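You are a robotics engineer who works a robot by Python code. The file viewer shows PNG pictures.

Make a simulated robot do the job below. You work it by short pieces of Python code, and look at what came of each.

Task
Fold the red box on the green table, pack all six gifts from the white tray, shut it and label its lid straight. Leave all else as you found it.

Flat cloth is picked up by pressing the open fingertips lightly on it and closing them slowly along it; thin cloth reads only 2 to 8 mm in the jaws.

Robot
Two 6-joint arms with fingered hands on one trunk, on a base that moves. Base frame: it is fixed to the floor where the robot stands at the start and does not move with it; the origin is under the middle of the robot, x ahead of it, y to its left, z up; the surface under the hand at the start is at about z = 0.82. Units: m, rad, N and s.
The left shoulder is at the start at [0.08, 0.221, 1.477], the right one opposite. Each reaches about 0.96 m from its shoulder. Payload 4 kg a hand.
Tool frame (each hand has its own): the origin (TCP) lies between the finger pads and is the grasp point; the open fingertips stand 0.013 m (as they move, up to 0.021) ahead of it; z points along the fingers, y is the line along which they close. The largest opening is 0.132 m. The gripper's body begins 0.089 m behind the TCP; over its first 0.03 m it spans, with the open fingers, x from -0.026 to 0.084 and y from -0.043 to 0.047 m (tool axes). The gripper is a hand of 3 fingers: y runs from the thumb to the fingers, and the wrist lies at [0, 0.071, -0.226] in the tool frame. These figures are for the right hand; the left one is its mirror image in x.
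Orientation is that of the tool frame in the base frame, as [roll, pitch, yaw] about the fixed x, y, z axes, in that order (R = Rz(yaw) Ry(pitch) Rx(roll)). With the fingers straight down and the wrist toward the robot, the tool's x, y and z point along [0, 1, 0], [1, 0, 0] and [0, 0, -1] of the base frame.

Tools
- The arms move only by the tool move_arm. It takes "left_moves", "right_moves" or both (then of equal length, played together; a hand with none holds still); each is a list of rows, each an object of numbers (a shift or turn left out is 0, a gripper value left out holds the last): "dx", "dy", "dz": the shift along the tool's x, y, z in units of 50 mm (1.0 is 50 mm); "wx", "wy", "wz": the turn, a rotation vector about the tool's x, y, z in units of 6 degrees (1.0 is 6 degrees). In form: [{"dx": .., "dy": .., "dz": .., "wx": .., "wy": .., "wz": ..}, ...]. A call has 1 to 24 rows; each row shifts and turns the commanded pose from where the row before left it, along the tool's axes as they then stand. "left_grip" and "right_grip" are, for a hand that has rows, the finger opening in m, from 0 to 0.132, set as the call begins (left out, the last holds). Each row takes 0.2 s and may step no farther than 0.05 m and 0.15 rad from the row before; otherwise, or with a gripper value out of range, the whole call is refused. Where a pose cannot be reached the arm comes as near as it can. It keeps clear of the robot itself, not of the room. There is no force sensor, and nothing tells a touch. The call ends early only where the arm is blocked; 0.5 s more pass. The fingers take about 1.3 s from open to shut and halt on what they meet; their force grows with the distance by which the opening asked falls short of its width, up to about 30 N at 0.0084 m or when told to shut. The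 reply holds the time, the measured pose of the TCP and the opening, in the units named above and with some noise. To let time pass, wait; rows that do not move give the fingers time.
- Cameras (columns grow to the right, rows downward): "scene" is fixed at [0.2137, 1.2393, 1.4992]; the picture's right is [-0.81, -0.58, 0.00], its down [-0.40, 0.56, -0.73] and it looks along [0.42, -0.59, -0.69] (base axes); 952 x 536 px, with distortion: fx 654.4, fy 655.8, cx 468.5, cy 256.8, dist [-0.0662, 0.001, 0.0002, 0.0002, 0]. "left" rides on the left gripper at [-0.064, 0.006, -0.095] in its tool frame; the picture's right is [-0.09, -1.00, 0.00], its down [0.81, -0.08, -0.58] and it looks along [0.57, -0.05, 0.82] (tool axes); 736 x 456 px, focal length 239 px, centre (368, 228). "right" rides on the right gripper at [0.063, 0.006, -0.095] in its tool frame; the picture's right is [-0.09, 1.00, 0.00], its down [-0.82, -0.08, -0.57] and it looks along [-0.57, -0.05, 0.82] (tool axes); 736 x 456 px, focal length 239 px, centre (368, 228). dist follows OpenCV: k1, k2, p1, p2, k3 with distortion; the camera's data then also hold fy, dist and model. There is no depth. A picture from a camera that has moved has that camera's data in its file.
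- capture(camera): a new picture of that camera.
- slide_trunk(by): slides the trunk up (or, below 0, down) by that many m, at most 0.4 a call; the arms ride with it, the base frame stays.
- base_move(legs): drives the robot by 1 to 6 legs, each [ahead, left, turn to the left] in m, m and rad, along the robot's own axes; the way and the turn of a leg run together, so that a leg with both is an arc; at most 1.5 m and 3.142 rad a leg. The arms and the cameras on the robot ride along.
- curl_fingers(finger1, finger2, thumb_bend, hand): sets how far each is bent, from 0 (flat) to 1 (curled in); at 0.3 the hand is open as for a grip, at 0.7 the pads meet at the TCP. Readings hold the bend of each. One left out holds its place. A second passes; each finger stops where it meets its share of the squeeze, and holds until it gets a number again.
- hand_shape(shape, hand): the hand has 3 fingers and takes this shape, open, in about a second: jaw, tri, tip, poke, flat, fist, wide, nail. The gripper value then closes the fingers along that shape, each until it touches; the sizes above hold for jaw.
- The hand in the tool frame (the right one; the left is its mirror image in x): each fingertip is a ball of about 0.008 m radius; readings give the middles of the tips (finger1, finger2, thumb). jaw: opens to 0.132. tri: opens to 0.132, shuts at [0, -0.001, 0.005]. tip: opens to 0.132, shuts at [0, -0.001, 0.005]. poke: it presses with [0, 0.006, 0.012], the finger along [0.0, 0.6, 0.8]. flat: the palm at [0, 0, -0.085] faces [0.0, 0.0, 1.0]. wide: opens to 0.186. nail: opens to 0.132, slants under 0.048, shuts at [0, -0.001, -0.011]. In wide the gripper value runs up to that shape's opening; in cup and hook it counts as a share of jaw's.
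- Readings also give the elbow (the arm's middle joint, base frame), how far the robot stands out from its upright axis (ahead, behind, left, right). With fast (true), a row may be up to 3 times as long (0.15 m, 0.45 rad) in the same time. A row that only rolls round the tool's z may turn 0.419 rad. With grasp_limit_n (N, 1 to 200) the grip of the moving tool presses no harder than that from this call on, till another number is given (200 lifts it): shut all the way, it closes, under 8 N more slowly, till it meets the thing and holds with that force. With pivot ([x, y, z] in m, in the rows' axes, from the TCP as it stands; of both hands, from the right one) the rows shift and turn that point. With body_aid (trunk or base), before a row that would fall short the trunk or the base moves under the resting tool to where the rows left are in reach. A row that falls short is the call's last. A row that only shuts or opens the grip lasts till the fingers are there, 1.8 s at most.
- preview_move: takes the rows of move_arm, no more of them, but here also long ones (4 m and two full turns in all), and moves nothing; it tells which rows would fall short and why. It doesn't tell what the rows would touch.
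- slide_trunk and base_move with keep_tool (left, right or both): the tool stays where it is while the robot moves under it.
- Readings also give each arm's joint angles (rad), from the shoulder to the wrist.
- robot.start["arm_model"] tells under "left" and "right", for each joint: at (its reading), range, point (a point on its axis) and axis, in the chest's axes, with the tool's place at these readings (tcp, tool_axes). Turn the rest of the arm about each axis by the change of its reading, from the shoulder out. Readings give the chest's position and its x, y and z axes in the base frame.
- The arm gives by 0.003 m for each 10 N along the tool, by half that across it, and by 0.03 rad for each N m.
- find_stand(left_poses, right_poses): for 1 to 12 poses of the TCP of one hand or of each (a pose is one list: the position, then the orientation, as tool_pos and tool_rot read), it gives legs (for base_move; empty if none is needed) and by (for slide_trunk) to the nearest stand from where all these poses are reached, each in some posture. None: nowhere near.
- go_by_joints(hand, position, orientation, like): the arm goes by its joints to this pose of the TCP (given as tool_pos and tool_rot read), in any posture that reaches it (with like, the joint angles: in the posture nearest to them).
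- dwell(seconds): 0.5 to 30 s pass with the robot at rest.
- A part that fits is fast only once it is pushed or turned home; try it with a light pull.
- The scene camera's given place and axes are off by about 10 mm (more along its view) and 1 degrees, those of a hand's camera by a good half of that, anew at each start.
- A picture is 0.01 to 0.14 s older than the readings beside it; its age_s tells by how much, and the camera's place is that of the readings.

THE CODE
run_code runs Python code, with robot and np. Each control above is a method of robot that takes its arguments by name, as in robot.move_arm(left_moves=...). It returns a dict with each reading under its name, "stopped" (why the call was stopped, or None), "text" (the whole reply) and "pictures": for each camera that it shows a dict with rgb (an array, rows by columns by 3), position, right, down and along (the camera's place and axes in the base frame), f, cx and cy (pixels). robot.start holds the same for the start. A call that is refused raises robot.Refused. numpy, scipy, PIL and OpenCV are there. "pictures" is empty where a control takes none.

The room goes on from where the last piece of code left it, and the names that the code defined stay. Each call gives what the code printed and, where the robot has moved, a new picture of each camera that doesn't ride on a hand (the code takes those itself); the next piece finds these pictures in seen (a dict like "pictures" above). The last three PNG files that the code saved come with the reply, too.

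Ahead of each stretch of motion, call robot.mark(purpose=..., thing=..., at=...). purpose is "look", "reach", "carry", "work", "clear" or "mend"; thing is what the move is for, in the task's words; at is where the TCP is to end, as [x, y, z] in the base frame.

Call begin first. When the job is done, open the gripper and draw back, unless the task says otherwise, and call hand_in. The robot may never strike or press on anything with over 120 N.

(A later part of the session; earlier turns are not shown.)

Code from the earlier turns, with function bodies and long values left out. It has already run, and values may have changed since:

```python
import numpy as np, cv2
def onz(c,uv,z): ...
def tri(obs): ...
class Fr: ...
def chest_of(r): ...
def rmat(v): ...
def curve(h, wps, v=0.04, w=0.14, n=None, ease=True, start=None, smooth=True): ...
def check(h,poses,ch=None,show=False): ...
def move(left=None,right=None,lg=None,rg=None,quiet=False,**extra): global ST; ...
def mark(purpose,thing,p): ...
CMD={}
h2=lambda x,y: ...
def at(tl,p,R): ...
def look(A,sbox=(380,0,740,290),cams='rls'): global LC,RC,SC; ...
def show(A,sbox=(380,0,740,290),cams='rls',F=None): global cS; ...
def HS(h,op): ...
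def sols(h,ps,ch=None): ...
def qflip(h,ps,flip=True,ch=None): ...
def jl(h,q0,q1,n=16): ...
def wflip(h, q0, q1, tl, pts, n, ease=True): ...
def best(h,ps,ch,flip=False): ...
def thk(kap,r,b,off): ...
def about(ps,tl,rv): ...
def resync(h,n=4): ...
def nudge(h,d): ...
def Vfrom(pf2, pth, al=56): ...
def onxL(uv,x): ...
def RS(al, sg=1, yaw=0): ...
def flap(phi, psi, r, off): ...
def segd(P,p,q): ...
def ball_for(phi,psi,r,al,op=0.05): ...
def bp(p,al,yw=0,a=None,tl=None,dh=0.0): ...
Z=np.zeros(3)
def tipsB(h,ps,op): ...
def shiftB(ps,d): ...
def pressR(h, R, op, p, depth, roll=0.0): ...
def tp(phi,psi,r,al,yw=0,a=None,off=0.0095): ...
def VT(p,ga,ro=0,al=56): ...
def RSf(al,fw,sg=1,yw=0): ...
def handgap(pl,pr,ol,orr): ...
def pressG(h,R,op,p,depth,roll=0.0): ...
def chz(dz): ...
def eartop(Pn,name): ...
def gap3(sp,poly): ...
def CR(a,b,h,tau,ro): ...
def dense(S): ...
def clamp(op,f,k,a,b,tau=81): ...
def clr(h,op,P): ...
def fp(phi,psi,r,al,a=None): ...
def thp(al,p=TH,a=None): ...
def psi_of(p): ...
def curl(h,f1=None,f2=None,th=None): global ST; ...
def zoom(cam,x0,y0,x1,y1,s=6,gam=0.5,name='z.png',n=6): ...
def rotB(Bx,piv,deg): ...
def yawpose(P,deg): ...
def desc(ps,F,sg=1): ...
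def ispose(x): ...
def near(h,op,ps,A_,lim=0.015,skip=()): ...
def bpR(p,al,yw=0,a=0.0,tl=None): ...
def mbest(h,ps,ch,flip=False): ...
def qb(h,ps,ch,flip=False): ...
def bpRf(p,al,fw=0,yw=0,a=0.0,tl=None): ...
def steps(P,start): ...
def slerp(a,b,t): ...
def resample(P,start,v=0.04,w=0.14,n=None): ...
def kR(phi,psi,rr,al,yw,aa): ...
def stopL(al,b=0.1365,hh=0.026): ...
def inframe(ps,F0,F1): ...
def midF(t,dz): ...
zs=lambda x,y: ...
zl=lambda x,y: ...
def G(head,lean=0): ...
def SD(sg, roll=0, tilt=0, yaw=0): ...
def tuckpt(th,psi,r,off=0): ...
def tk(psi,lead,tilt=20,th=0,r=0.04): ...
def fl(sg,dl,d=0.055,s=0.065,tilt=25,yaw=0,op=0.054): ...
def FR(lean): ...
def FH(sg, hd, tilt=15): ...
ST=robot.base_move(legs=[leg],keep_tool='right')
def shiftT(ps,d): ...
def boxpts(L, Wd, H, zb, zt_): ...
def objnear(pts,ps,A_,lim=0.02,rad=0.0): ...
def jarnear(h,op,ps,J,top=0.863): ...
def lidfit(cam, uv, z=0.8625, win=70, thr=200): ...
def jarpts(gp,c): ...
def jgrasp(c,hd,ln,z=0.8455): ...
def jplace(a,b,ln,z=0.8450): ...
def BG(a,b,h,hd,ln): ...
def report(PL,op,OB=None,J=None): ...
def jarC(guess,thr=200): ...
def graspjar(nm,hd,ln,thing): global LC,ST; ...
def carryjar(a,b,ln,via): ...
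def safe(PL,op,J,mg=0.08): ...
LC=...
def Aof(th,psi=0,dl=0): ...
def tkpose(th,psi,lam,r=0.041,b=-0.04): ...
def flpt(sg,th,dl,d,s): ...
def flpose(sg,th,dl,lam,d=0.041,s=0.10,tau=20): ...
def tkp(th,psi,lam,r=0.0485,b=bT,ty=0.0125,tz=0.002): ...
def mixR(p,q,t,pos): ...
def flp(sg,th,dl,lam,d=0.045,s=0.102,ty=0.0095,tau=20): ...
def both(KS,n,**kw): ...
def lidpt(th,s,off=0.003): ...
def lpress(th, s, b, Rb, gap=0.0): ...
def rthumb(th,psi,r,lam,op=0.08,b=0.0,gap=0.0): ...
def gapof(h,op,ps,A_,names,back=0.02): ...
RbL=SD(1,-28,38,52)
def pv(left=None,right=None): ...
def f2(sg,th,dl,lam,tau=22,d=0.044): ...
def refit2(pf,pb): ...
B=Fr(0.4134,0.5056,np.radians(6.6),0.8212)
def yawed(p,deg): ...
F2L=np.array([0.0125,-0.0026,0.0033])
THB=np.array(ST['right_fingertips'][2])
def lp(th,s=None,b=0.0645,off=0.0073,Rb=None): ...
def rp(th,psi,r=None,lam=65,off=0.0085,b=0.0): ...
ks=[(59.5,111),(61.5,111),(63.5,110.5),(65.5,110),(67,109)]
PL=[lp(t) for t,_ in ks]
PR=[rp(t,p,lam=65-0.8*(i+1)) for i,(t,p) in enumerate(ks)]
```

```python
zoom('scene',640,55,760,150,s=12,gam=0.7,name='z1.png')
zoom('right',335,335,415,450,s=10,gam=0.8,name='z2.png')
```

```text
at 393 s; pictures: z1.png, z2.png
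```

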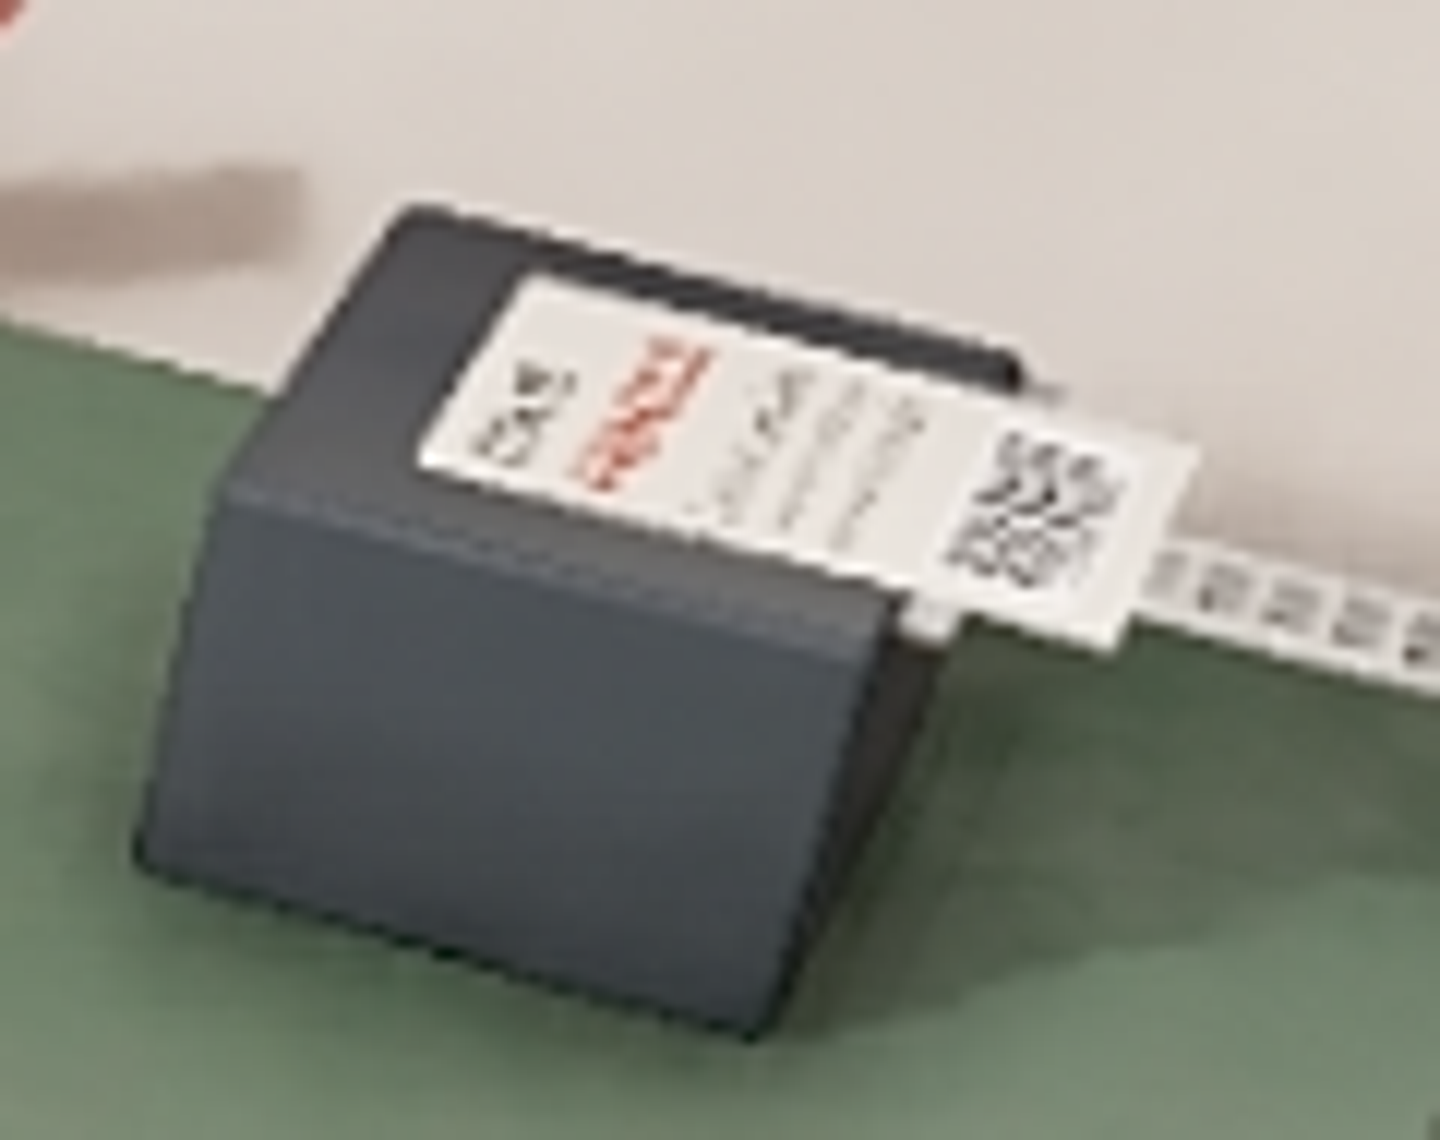

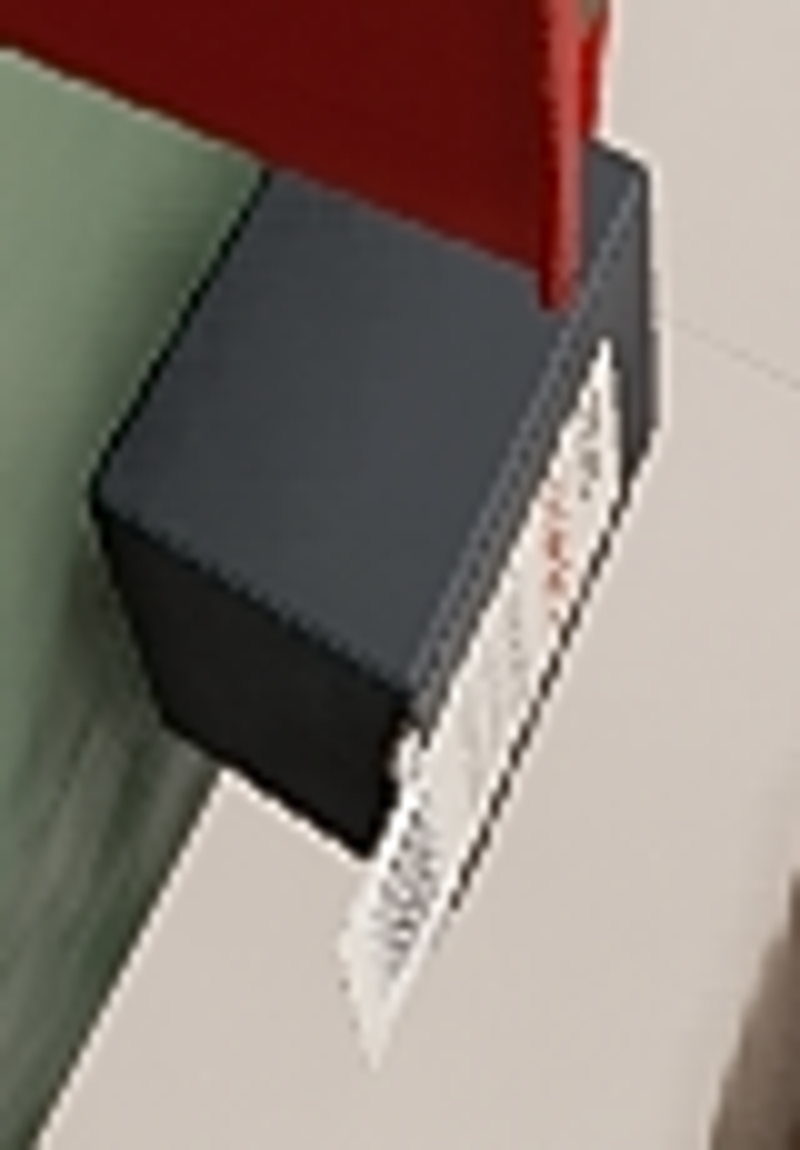

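```python
def zs(x,y,x0,y0,s): return np.array([x0+x/s-0.5,y0+y/s-0.5])
print(cS(4,4),h2(2,2))
sp={'FL':(417,462),'FR':(530,276),'NR':(1203,447),'NL':(1113,657)}
rp_={'FL':(606,337),'FR':(620,488),'NR':(375,1072),'NL':(340,945)}
LAB={}
for k in sp:
    t=tri([(SC,zs(*sp[k],640,55,12)),(RC,zs(*rp_[k],335,335,10))])
    print(k,t); LAB[k]=np.array(t[0] if isinstance(t,tuple) else t)
    print('   scene on z=.896',np.round(onz(SC,zs(*sp[k],640,55,12),0.896),4))
```

```text
[480.5   0.5] [0.75 0.75]
FL (array([0.5432, 0.0561, 0.8948]), [np.float64(0.0004787497755895441), np.float64(0.0004787497755897451)])
   scene on z=.896 [0.5424 0.0577 0.896 ]
FR (array([ 0.5527, -0.0157,  0.8962]), [np.float64(0.0010715349740208846), np.float64(0.0010715349740210726)])
   scene on z=.896 [ 0.5524 -0.0178  0.896 ]
NR (array([ 0.4403, -0.0341,  0.8949]), [np.float64(0.00025437752170784464), np.float64(0.00025437752170782936)])
   scene on z=.896 [ 0.4397 -0.0321  0.896 ]
NL (array([0.4286, 0.0479, 0.8963]), [np.float64(8.805352824248687e-05), np.float64(8.805352824238076e-05)])
   scene on z=.896 [0.4288 0.0474 0.896 ]
at 393 s; pictures: none, as the robot has not moved
```

```python
LF=Fr(0.491,0.0137,np.radians(6.8),0.8955)
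def atL(tl,p,lam,yaw=0):
    R=at(Z,[0,0,0],FR(lam))[1]; R=rmat(np.array([0,0,LF.th-B.th+np.radians(yaw)]))@R
    return (LF.w(np.array(p,float))-R@np.array(tl,float),R)
for lam in (75,82,90):
  for op in (0.03,0.0):
    g=atL([0,0,0.004],[-0.046,0,0],lam)
    S_=HS('right',op); W=g[0]+S_[:,:3]@g[1].T
    Lw=np.array([LF.l(w) for w in W]); low=Lw[:,2]-S_[:,3]+0.8955-0.8205
    on=Lw[:,0]+S_[:,3]>-0.115
    print(lam,op,'lowest over table',round(low[on].min(),4),'lowest',round(low.min(),4),np.round(qb('right',g,chest_of(ST)),2),np.round(B.l(g[0]),3))
pre=atL([0,0,0.004],[-0.095,0,0.0],85)
c=CMD['right']
w1=shiftB(c,[-0.035,-0.003,0.008]); w2=mixR(c,pre,0.3,[-0.115,-0.12,0.15]); w3=mixR(c,pre,0.8,[-0.105,-0.36,0.105])
PR=curve('right',[w1,w2,w3,pre],v=0.04)
print(len(PR)); 
for q in PR: print(np.round(B.l(q[0]),3),near('right',0.08,q,Aof(75,100,89),0.02),near('right',0.035,q,Aof(75,100,89),0.02))
print(pv(right=PR)); check('right',PR,show=True)
```

```text
75 0.03 lowest over table 0.0297 lowest 0.0297 [ 1.06 -0.06  0.    1.34  0.61 -1.03 -1.3 ] [-0.029 -0.498  0.075]
75 0.0 lowest over table 0.0381 lowest 0.0381 [ 1.06 -0.06  0.    1.34  0.61 -1.03 -1.3 ] [-0.029 -0.498  0.075]
82 0.03 lowest over table 0.0222 lowest 0.0222 [ 1.09 -0.05  0.    1.24  0.8  -0.96 -1.47] [-0.029 -0.498  0.075]
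82 0.0 lowest over table 0.0312 lowest 0.0312 [ 1.09 -0.05  0.    1.24  0.8  -0.96 -1.47] [-0.029 -0.498  0.075]
90 0.03 lowest over table 0.0144 lowest 0.0144 [ 1.13 -0.01  0.    1.09  1.03 -0.92 -1.7 ] [-0.029 -0.498  0.074]
90 0.0 lowest over table 0.0239 lowest 0.0239 [ 1.13 -0.01  0.    1.09  1.03 -0.92 -1.7 ] [-0.029 -0.498  0.074]
15
[-0.073  0.     0.138] ['front:th@0 9', 'tuck:th@0 11'] ['lid:th@0 7', 'tuck:th@0 1']
[-0.097 -0.023  0.145] [] []
[-0.106 -0.061  0.148] [] []
[-0.112 -0.1    0.15 ] [] []
[-0.117 -0.138  0.15 ] [] []
[-0.118 -0.177  0.146] [] []
[-0.118 -0.216  0.139] [] []
[-0.115 -0.254  0.13 ] [] []
[-0.112 -0.291  0.121] [] []
[-0.108 -0.329  0.112] [] []
[-0.104 -0.367  0.104] [] []
[-0.099 -0.405  0.096] [] []
[-0.092 -0.442  0.087] [] []
[-0.083 -0.479  0.079] ['table:th@33 14'] []
[-0.078 -0.498  0.075] ['table:th@33 9'] []
["right hand would fall short: row 8, 9, 10, 11, 12, 13, 14, 15 (row 8: the arm would meet the robot's body; short by 0.026 m and 0.017 rad; another posture of the arm reaches the last pose; with body_aid the robot looks for a place from which the rows are in reach)"]
[-0.073  0.     0.138] [-0.9  -0.31  1.89 -0.29 -1.37  0.95]
[-0.097 -0.023  0.145] [-0.94 -0.41  1.97 -0.33 -1.34  1.01]
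[-0.106 -0.061  0.148] [-0.89 -0.51  2.02 -0.36 -1.26  0.98]
[-0.112 -0.1    0.15 ] [-0.8  -0.61  2.06 -0.37 -1.15  0.93]
[-0.117 -0.138  0.15 ] [-0.64 -0.69  2.07 -0.36 -1.    0.8 ]
[-0.118 -0.177  0.146] [-0.35 -0.75  2.06 -0.26 -0.82  0.51]
[-0.118 -0.216  0.139] [ 0.07 -0.76  2.02  0.04 -0.69 -0.07]
[-0.115 -0.254  0.13 ] [ 0.49 -0.73  1.96  0.4  -0.73 -0.7 ]
[-0.112 -0.291  0.121] [ 0.8  -0.65  1.89  0.59 -0.84 -1.09]
[-0.108 -0.329  0.112] [ 0.99 -0.57  1.8   0.69 -0.94 -1.3 ]
[-0.104 -0.367  0.104] [ 1.11 -0.47  1.7   0.75 -1.   -1.43]
[-0.099 -0.405  0.096] [ 1.18 -0.37  1.6   0.78 -1.05 -1.5 ]
[-0.092 -0.442  0.087] [ 1.22 -0.26  1.48  0.81 -1.06 -1.56]
[-0.083 -0.479  0.079] [ 1.25 -0.15  1.34  0.85 -1.06 -1.62]
[-0.078 -0.498  0.075] [ 1.26 -0.09  1.26  0.87 -1.06 -1.65]
right 15 rows; margins [0.64 0.6  0.54 0.51 0.46 0.4  0.39 0.43 0.5  0.59 0.68 0.69 0.65 0.62 0.61] max dq 0.64 end q [ 1.26 -0.09  1.26  0.87 -1.06 -1.65]
at 393 s; pictures: scene
```

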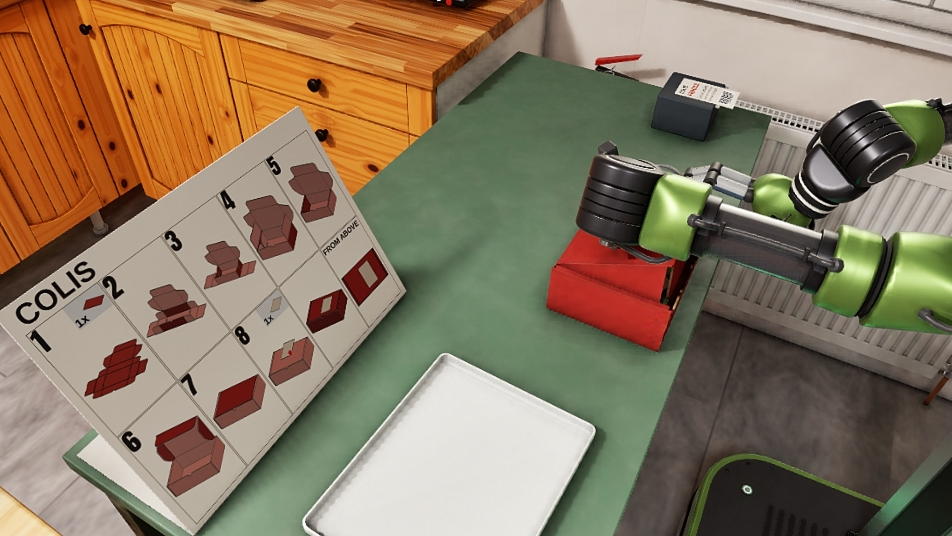

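```python
def trypath(am,lamm,show_=False):
    w1=shiftB(c,[-0.022,-0.004,0.012])
    w2=at(Z,[-0.05,-0.12,0.165],FR(lamm)); w3=at(Z,[am,-0.27,0.16],FR(lamm)); w4=at(Z,[-0.045,-0.41,0.125],FR((lamm+85)/2)); w5=at(Z,[-0.075,-0.475,0.088],FR(82))
    P=curve('right',[w1,w2,w3,w4,w5,pre],v=0.04)
    print(am,lamm,len(P),pv(right=P)); check('right',P,show=show_)
    return P
for am,lamm in [(0.0,55),(0.03,55),(0.06,55),(0.03,45)]:
    P=trypath(am,lamm,am==0.03 and lamm==55)
```

```text
0.0 55 16 ['every row is in reach']
right 16 rows; margins [0.63 0.56 0.5  0.47 0.46 0.47 0.5  0.53 0.55 0.59 0.64 0.72 0.83 0.76 0.65 0.61] max dq 0.25 end q [ 1.26 -0.09  1.26  0.87 -1.06 -1.65]
0.03 55 16 ['every row is in reach']
[-0.072 -0.002  0.143] [-0.89 -0.31  1.91 -0.29 -1.38  0.94]
[-0.072 -0.035  0.156] [-0.79 -0.37  2.01 -0.24 -1.41  0.82]
[-0.063 -0.074  0.162] [-0.63 -0.41  2.07 -0.18 -1.42  0.66]
[-0.053 -0.111  0.165] [-0.45 -0.43  2.1  -0.12 -1.43  0.47]
[-0.037 -0.147  0.165] [-0.27 -0.42  2.1  -0.08 -1.43  0.29]
[-0.014 -0.18   0.164] [-0.11 -0.38  2.07 -0.04 -1.43  0.14]
[ 0.009 -0.211  0.163] [ 0.02 -0.32  2.02 -0.   -1.44  0.  ]
[ 0.027 -0.246  0.161] [ 0.14 -0.27  1.98  0.03 -1.45 -0.12]
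[ 0.027 -0.285  0.159] [ 0.28 -0.27  1.95  0.07 -1.41 -0.26]
[ 0.011 -0.32   0.153] [ 0.44 -0.3   1.94  0.14 -1.31 -0.43]
[-0.01  -0.353  0.144] [ 0.6  -0.33  1.9   0.23 -1.23 -0.62]
[-0.031 -0.385  0.134] [ 0.77 -0.33  1.85  0.34 -1.17 -0.83]
[-0.049 -0.418  0.122] [ 0.94 -0.31  1.75  0.47 -1.13 -1.05]
[-0.066 -0.449  0.104] [ 1.1  -0.25  1.59  0.64 -1.09 -1.31]
[-0.076 -0.481  0.085] [ 1.22 -0.16  1.38  0.8  -1.06 -1.55]
[-0.078 -0.498  0.075] [ 1.26 -0.09  1.26  0.87 -1.06 -1.65]
right 16 rows; margins [0.63 0.55 0.5  0.46 0.46 0.5  0.54 0.56 0.6  0.63 0.66 0.72 0.82 0.77 0.65 0.61] max dq 0.26 end q [ 1.26 -0.09  1.26  0.87 -1.06 -1.65]
0.06 55 17 ['every row is in reach']
right 17 rows; margins [0.63 0.56 0.5  0.46 0.47 0.51 0.56 0.55 0.55 0.64 0.67 0.69 0.73 0.82 0.76 0.65 0.61] max dq 0.25 end q [ 1.26 -0.09  1.26  0.87 -1.06 -1.65]
0.03 45 16 ['every row is in reach']
right 16 rows; margins [0.63 0.53 0.44 0.35 0.32 0.31 0.31 0.31 0.37 0.5  0.62 0.69 0.79 0.78 0.65 0.61] max dq 0.29 end q [ 1.26 -0.09  1.26  0.87 -1.06 -1.65]
at 393 s; pictures: scene
```

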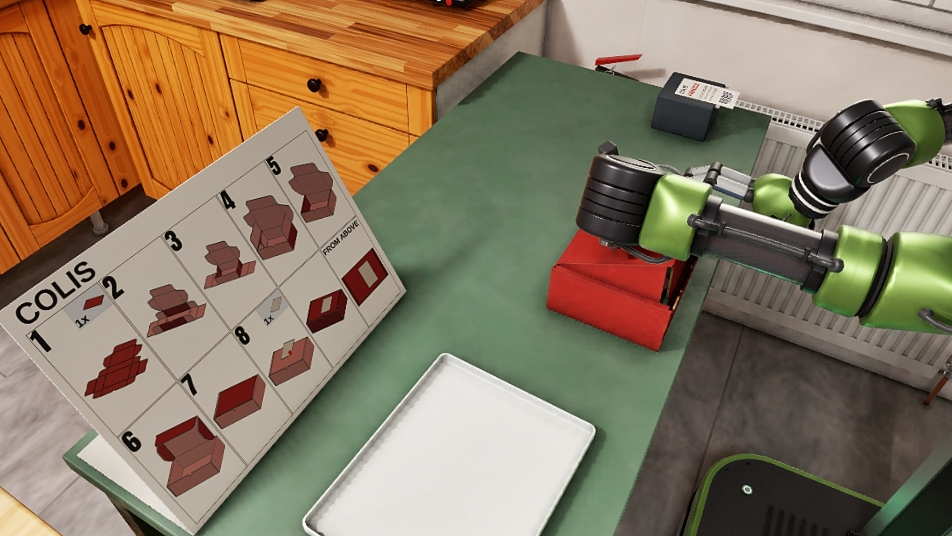

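```python
w1=shiftB(c,[-0.024,-0.004,0.010]); w1b=shiftB(c,[-0.030,-0.035,0.018])
PR=curve('right',[w1,w1b],n=5); PR=PR+[PR[-1]]*4
PL=[lp(t) for t in (68,70,73.5,77.5,81.5,85,88,90.3,91.7)]
for p,q,t in zip(PL,PR,(68,70,73.5,77.5,81.5,85,88,90.3,91.7)): print(np.round(B.l(q[0]+q[1]@THB),4),near('right',0.08,q,Aof(t,178-t if t>78 else 102,89),0.015),round(handgap(p,q,0,0.08),3))
print(pv(left=PL,right=PR))
mark('work','lid of the red box',PL[-1][0])
r=move(left=PL,right=PR)
A=Aof(90,90,89)
look(A,(480,0,860,380))
```

```text
[-0.0809  0.0004  0.092 ] ['front:th@0 5', 'tuck:th@0 -1'] 0.025
[-0.0947 -0.0017  0.0973] ['front:th@0 13', 'tuck:th@0 14'] 0.033
[-0.1005 -0.0132  0.1034] [] 0.047
[-0.1029 -0.0276  0.1065] [] 0.062
[-0.1038 -0.035   0.1075] [] 0.071
[-0.1038 -0.035   0.1075] [] 0.073
[-0.1038 -0.035   0.1075] [] 0.075
[-0.1038 -0.035   0.1075] [] 0.076
[-0.1038 -0.035   0.1075] [] 0.077
['every row is in reach']
left tcp [0.0074 0.0635 0.0941] err [-0.5  0.1  1.1] [-0.4 -0.4  0.4] open 0.0 wide q [-0.02  0.04  1.41  1.09 -1.66  0.83]
   tips [[0.0172, 0.0575, 0.0974], [-0.0033, 0.0642, 0.0881], [0.007, 0.0645, 0.0933]]
right tcp [-0.0852 -0.0337  0.1541] err [-1.4  1.7  2.1] [-0.3  0.2  0.3] open 0.0802 wide q [-0.86 -0.41  2.   -0.28 -1.37  0.9 ]
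   tips [[-0.0577, -0.0213, 0.1939], [-0.0574, -0.0464, 0.1933], [-0.1054, -0.0337, 0.1097]]
t 395.2 stopped None chest z 1.5347
at 395 s; pictures: scene, r.png, l.png, s.png
```

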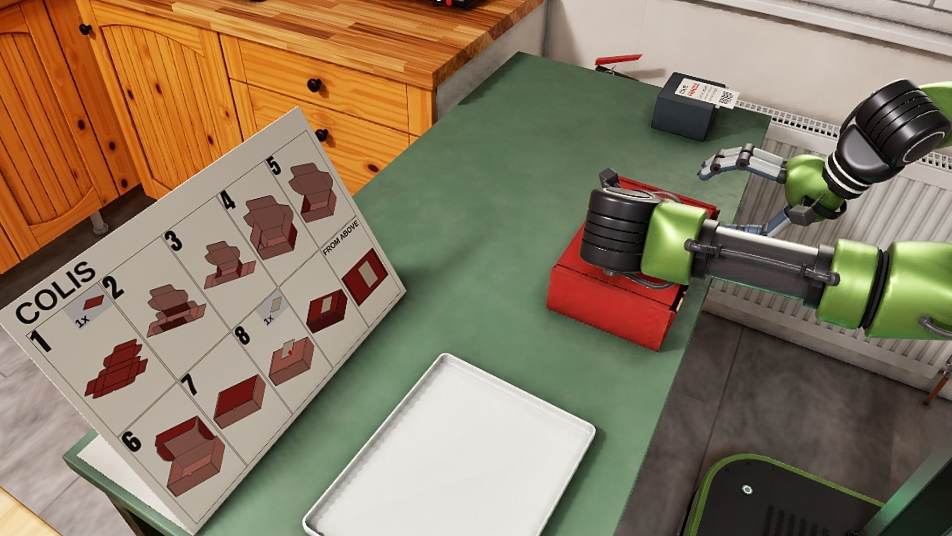

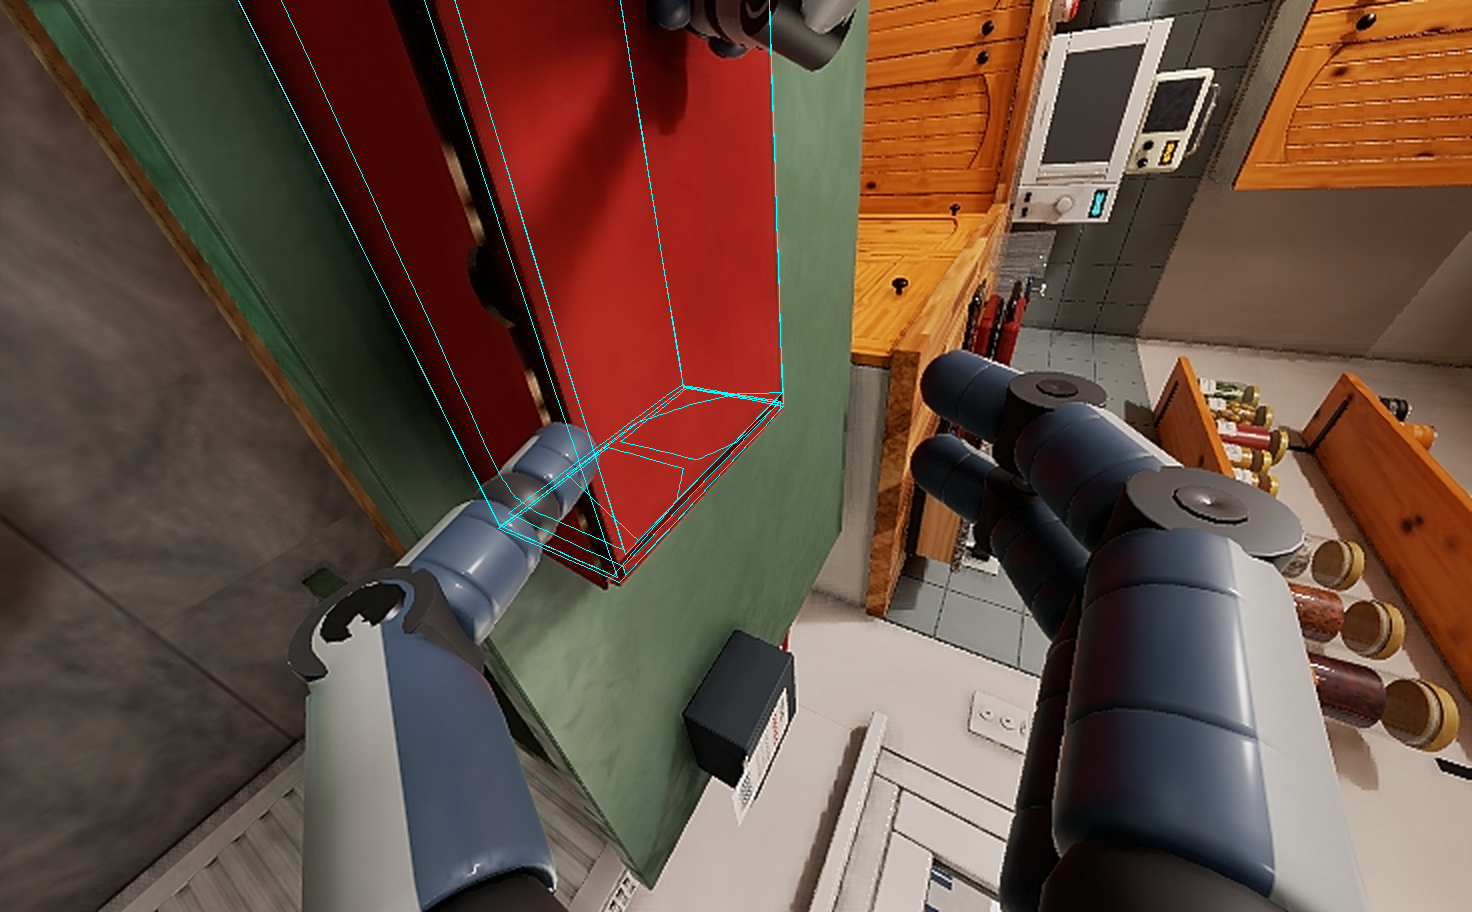

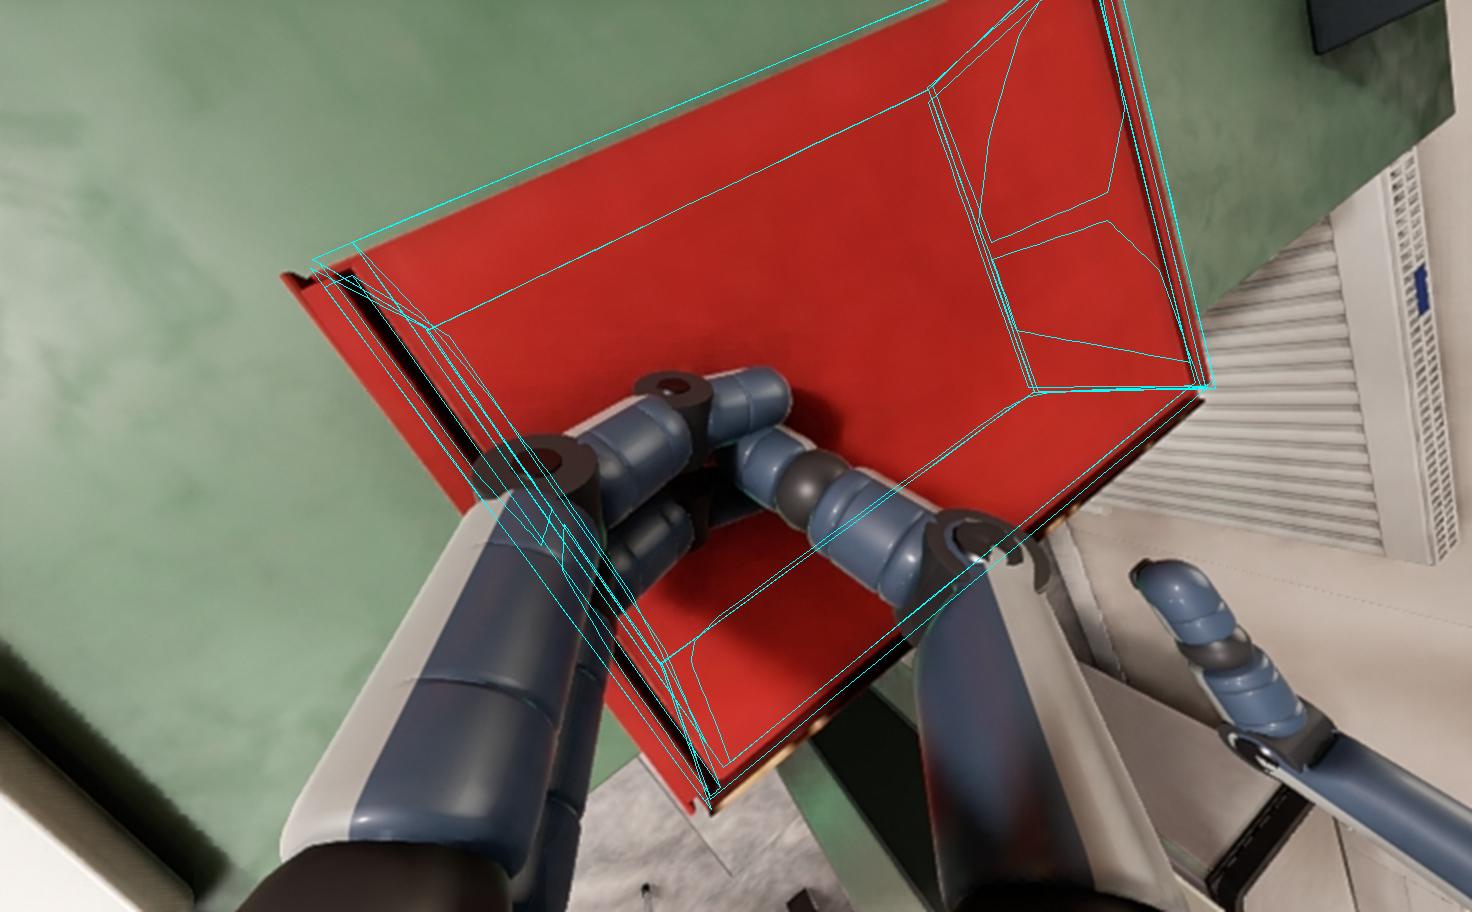

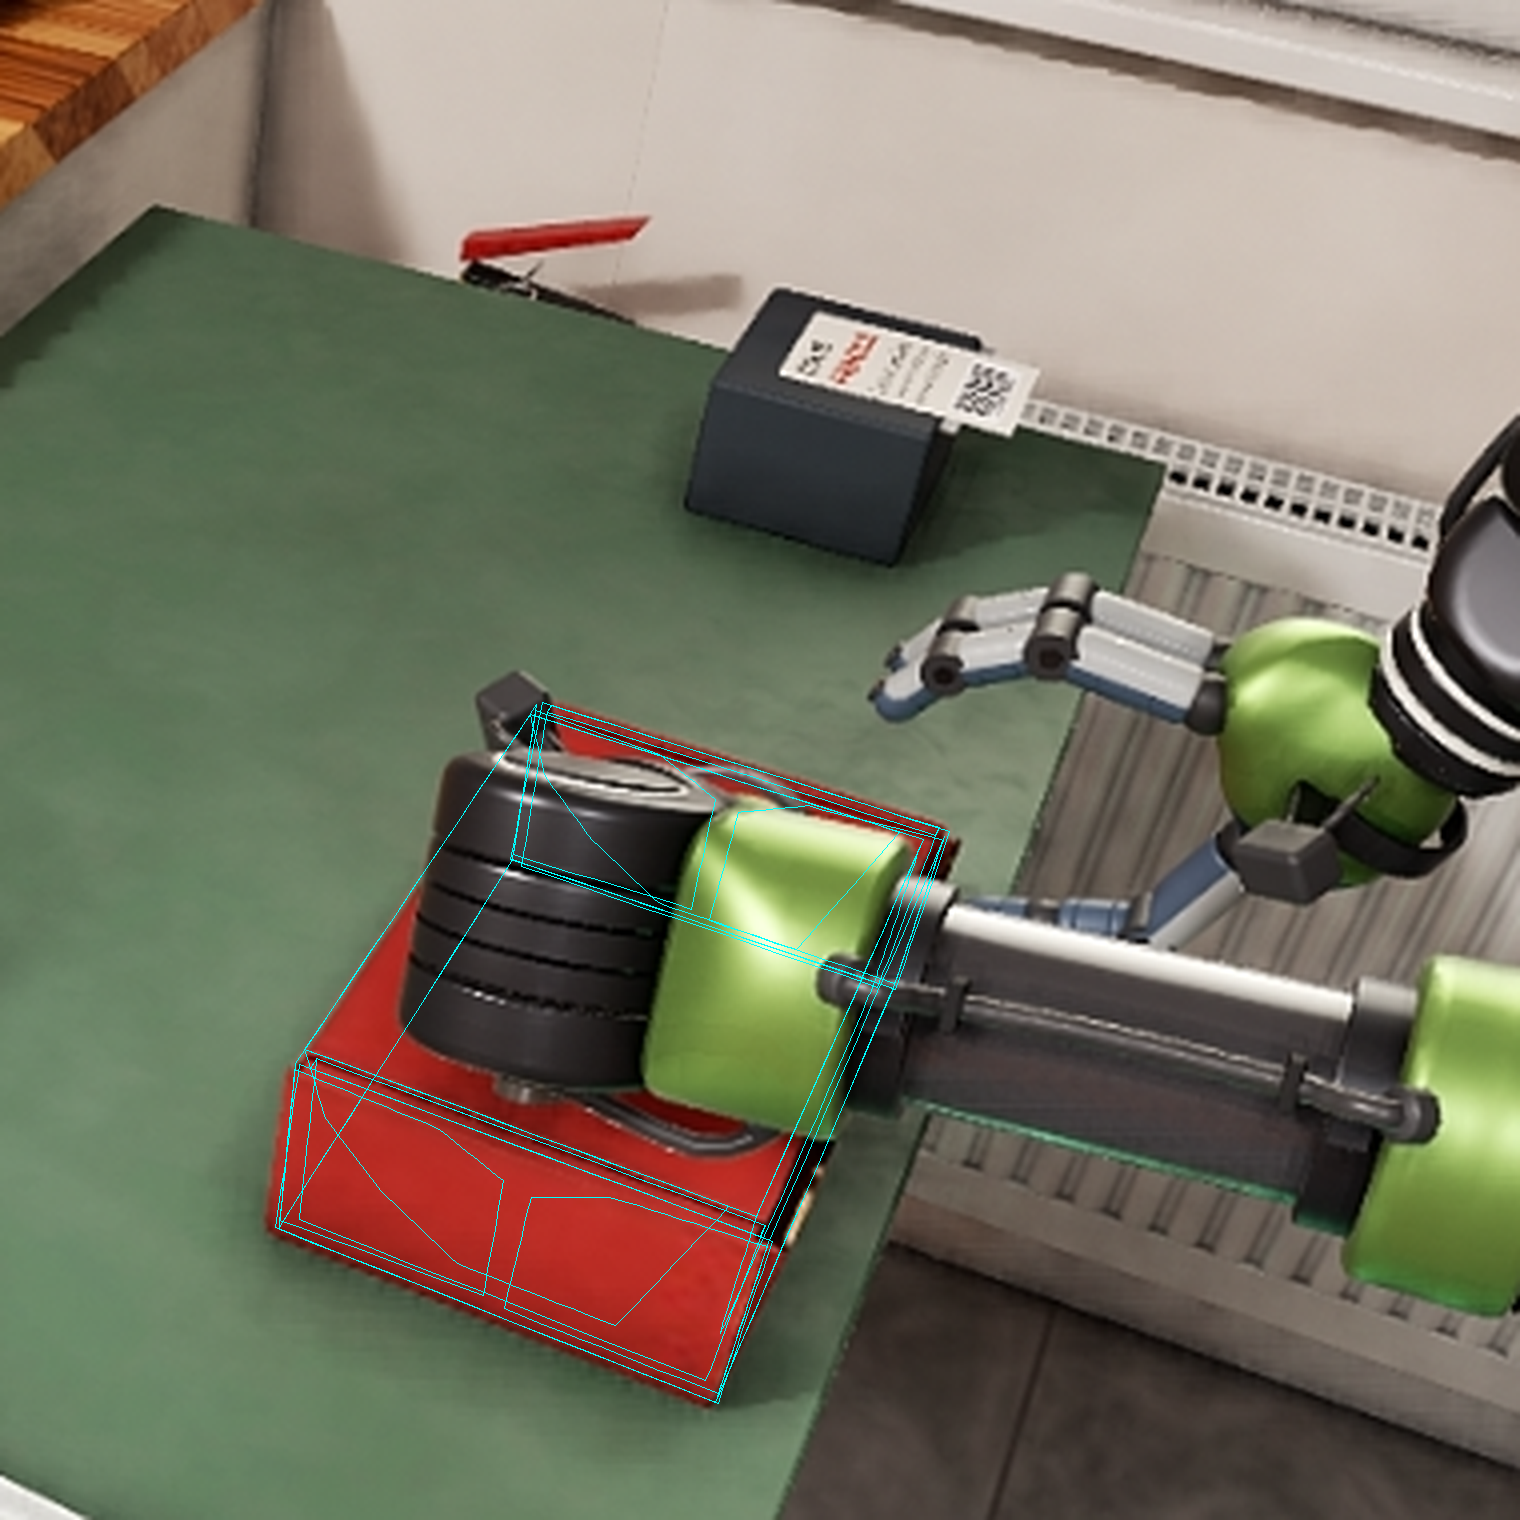

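```python
zoom('right',230,170,410,310,s=7,gam=0.55,name='z1.png')
zoom('left',270,270,480,420,s=6,gam=0.6,name='z2.png')
zoom('scene',535,240,700,360,s=8,gam=0.7,name='z3.png')
```

```text
at 395 s; pictures: z1.png, z2.png, z3.png
```

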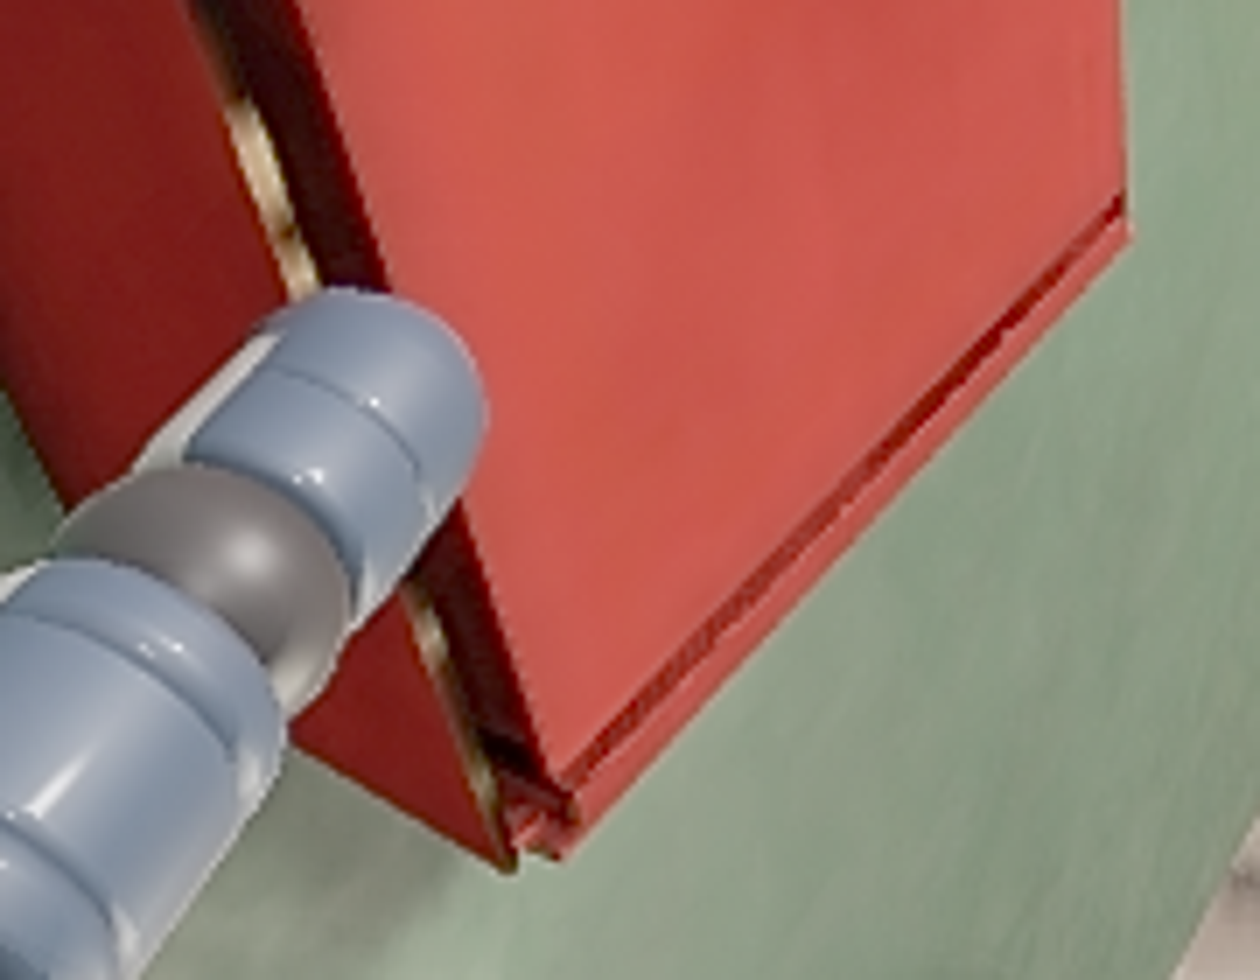

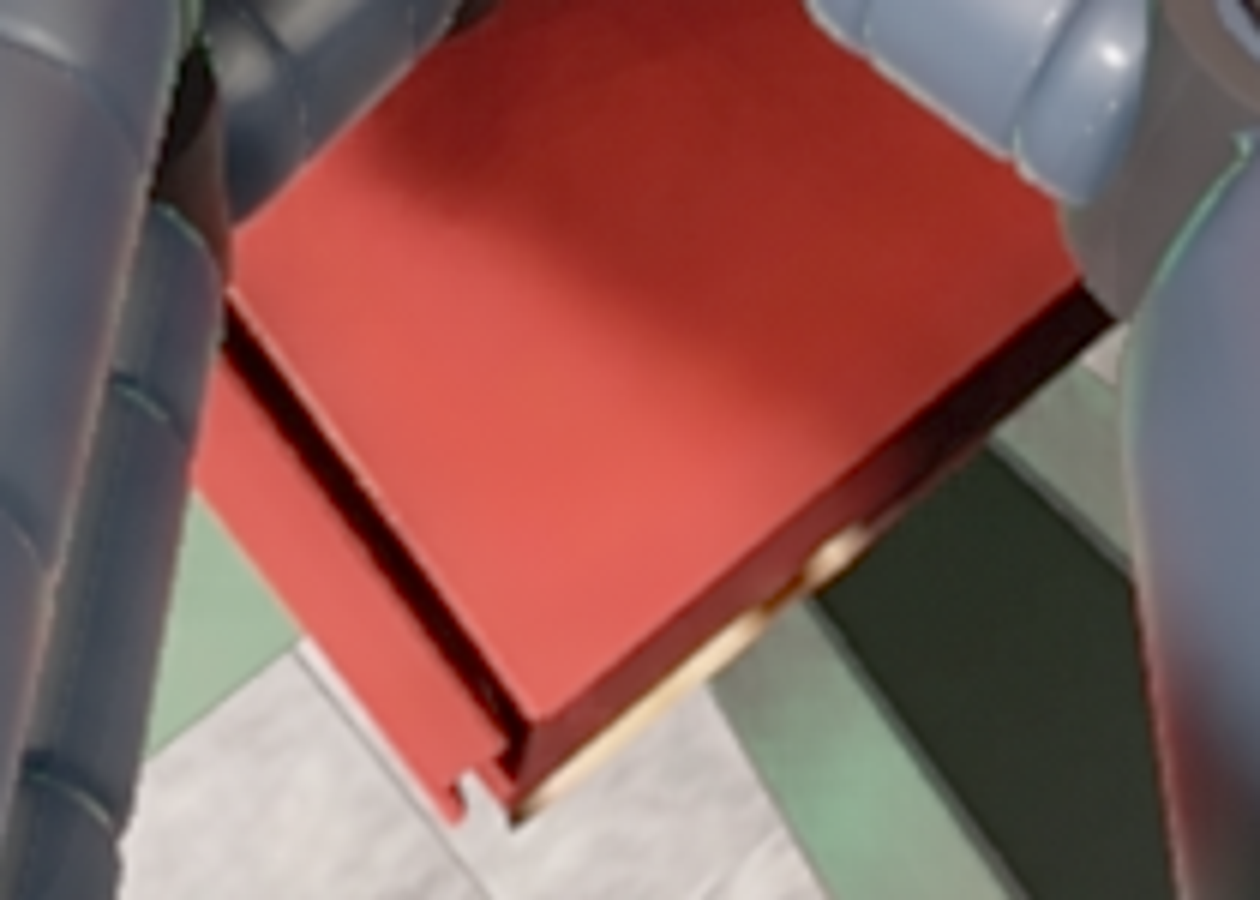

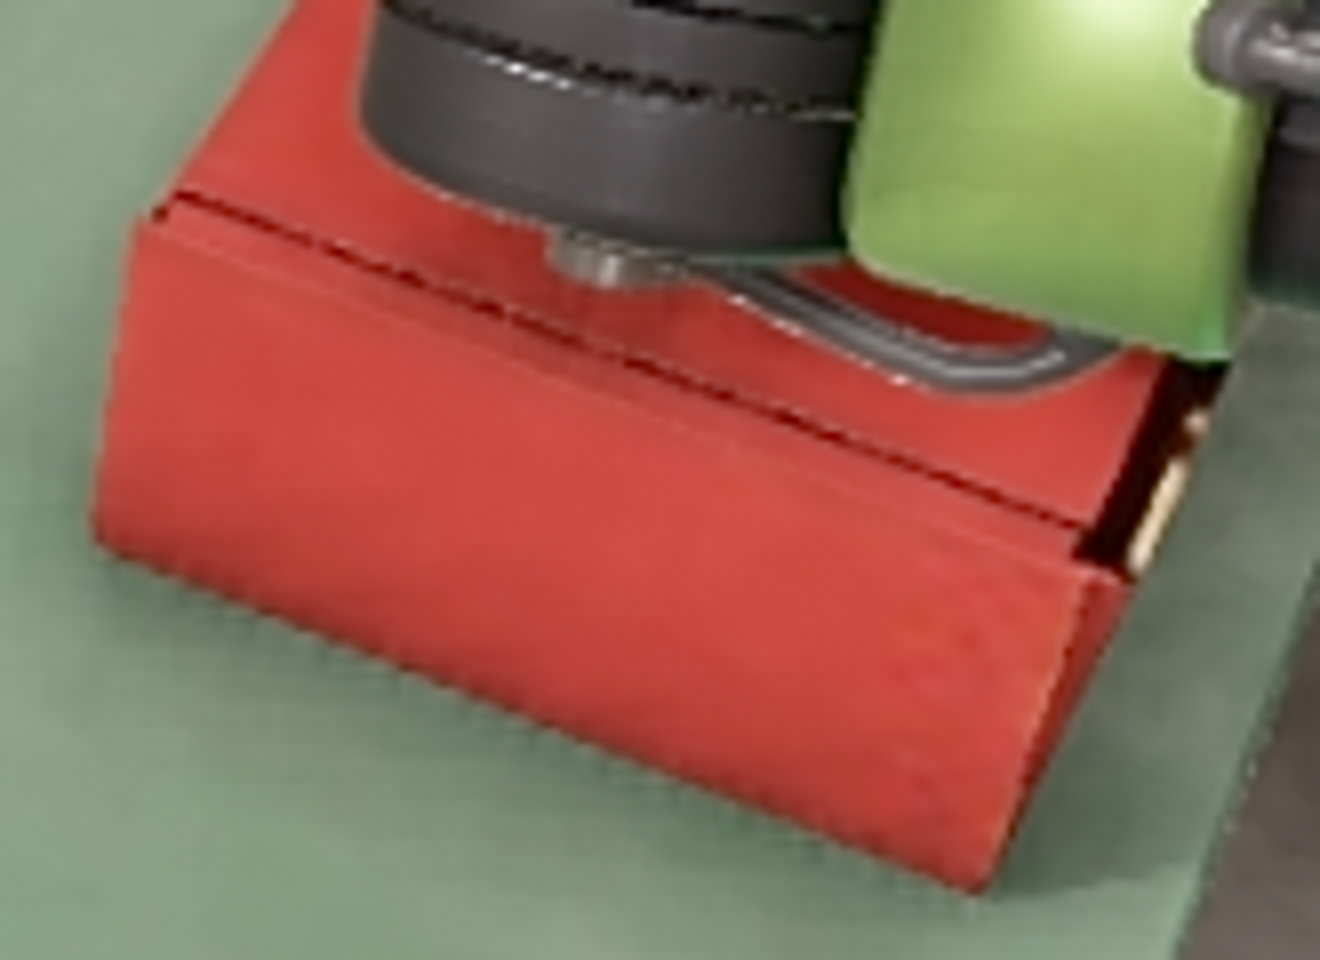

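```python
def T2(o1,o2):
    t=tri([o1,o2]); return np.round(B.l(t[0]),4),round(float(t[1][0]),4)
print('front wall top L',T2((LC,zs(515,826,270,270,6)),(SC,zs(1134,578,535,240,8))))
print('side wall front top L',T2((LC,zs(458,824,270,270,6)),(SC,zs(1090,582,535,240,8))))
print('lid corner L',T2((LC,zs(537,718,270,270,6)),(SC,zs(1092,525,535,240,8))))
print('front wall top R',T2((RC,zs(513,874,230,170,7)),(LC,h2(1206,400))))
print('side wall front top R',T2((RC,zs(562,857,230,170,7)),(LC,h2(1207,385))))
print('lid corner R',T2((RC,zs(552,782,230,170,7)),(LC,h2(1187,384))))
print('back L top',T2((LC,h2(281,273)),(SC,zs(135,222,535,240,8))))
```

```text
front wall top L (array([-0.0862,  0.1232,  0.08  ]), 0.0011)
side wall front top L (array([-0.0807,  0.1273,  0.0804]), 0.0005)
lid corner L (array([-0.0772,  0.1158,  0.0808]), 0.001)
front wall top R (array([-0.0874, -0.1228,  0.0781]), 0.0006)
side wall front top R (array([-0.0813, -0.1252,  0.0791]), 0.0014)
lid corner R (array([-0.0769, -0.1179,  0.0763]), 0.0009)
back L top (array([0.0838, 0.1274, 0.0811]), 0.0005)
at 395 s; pictures: none, as the robot has not moved
```

```python
Lw=at(F2L,[0.03,0.075,0.135],RbL)
mark('clear','lid of the red box',Lw[0])
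r=move(left=curve('left',[shiftB(CMD['left'],[0,0,0.012]),Lw],n=5))
look(A,(480,0,860,380))
```

```text
left tcp [0.04   0.0719 0.1435] err [-0.5 -2.   0.6] [-0.3 -0.4  0.4] open 0.0 wide q [ 0.    0.11  1.47  1.1  -1.74  0.93]
   tips [[0.0495, 0.0649, 0.1472], [0.0293, 0.0726, 0.1375], [0.0396, 0.0729, 0.1427]]
right tcp [-0.0853 -0.0338  0.1541] err [-1.4  1.6  2.1] [-0.3  0.2  0.3] open 0.0802 wide q [-0.86 -0.41  2.   -0.29 -1.37  0.9 ]
   tips [[-0.0577, -0.0214, 0.1939], [-0.0574, -0.0465, 0.1933], [-0.1054, -0.0338, 0.1097]]
t 396.7 stopped None chest z 1.5365
at 397 s; pictures: scene, r.png, l.png, s.png
```

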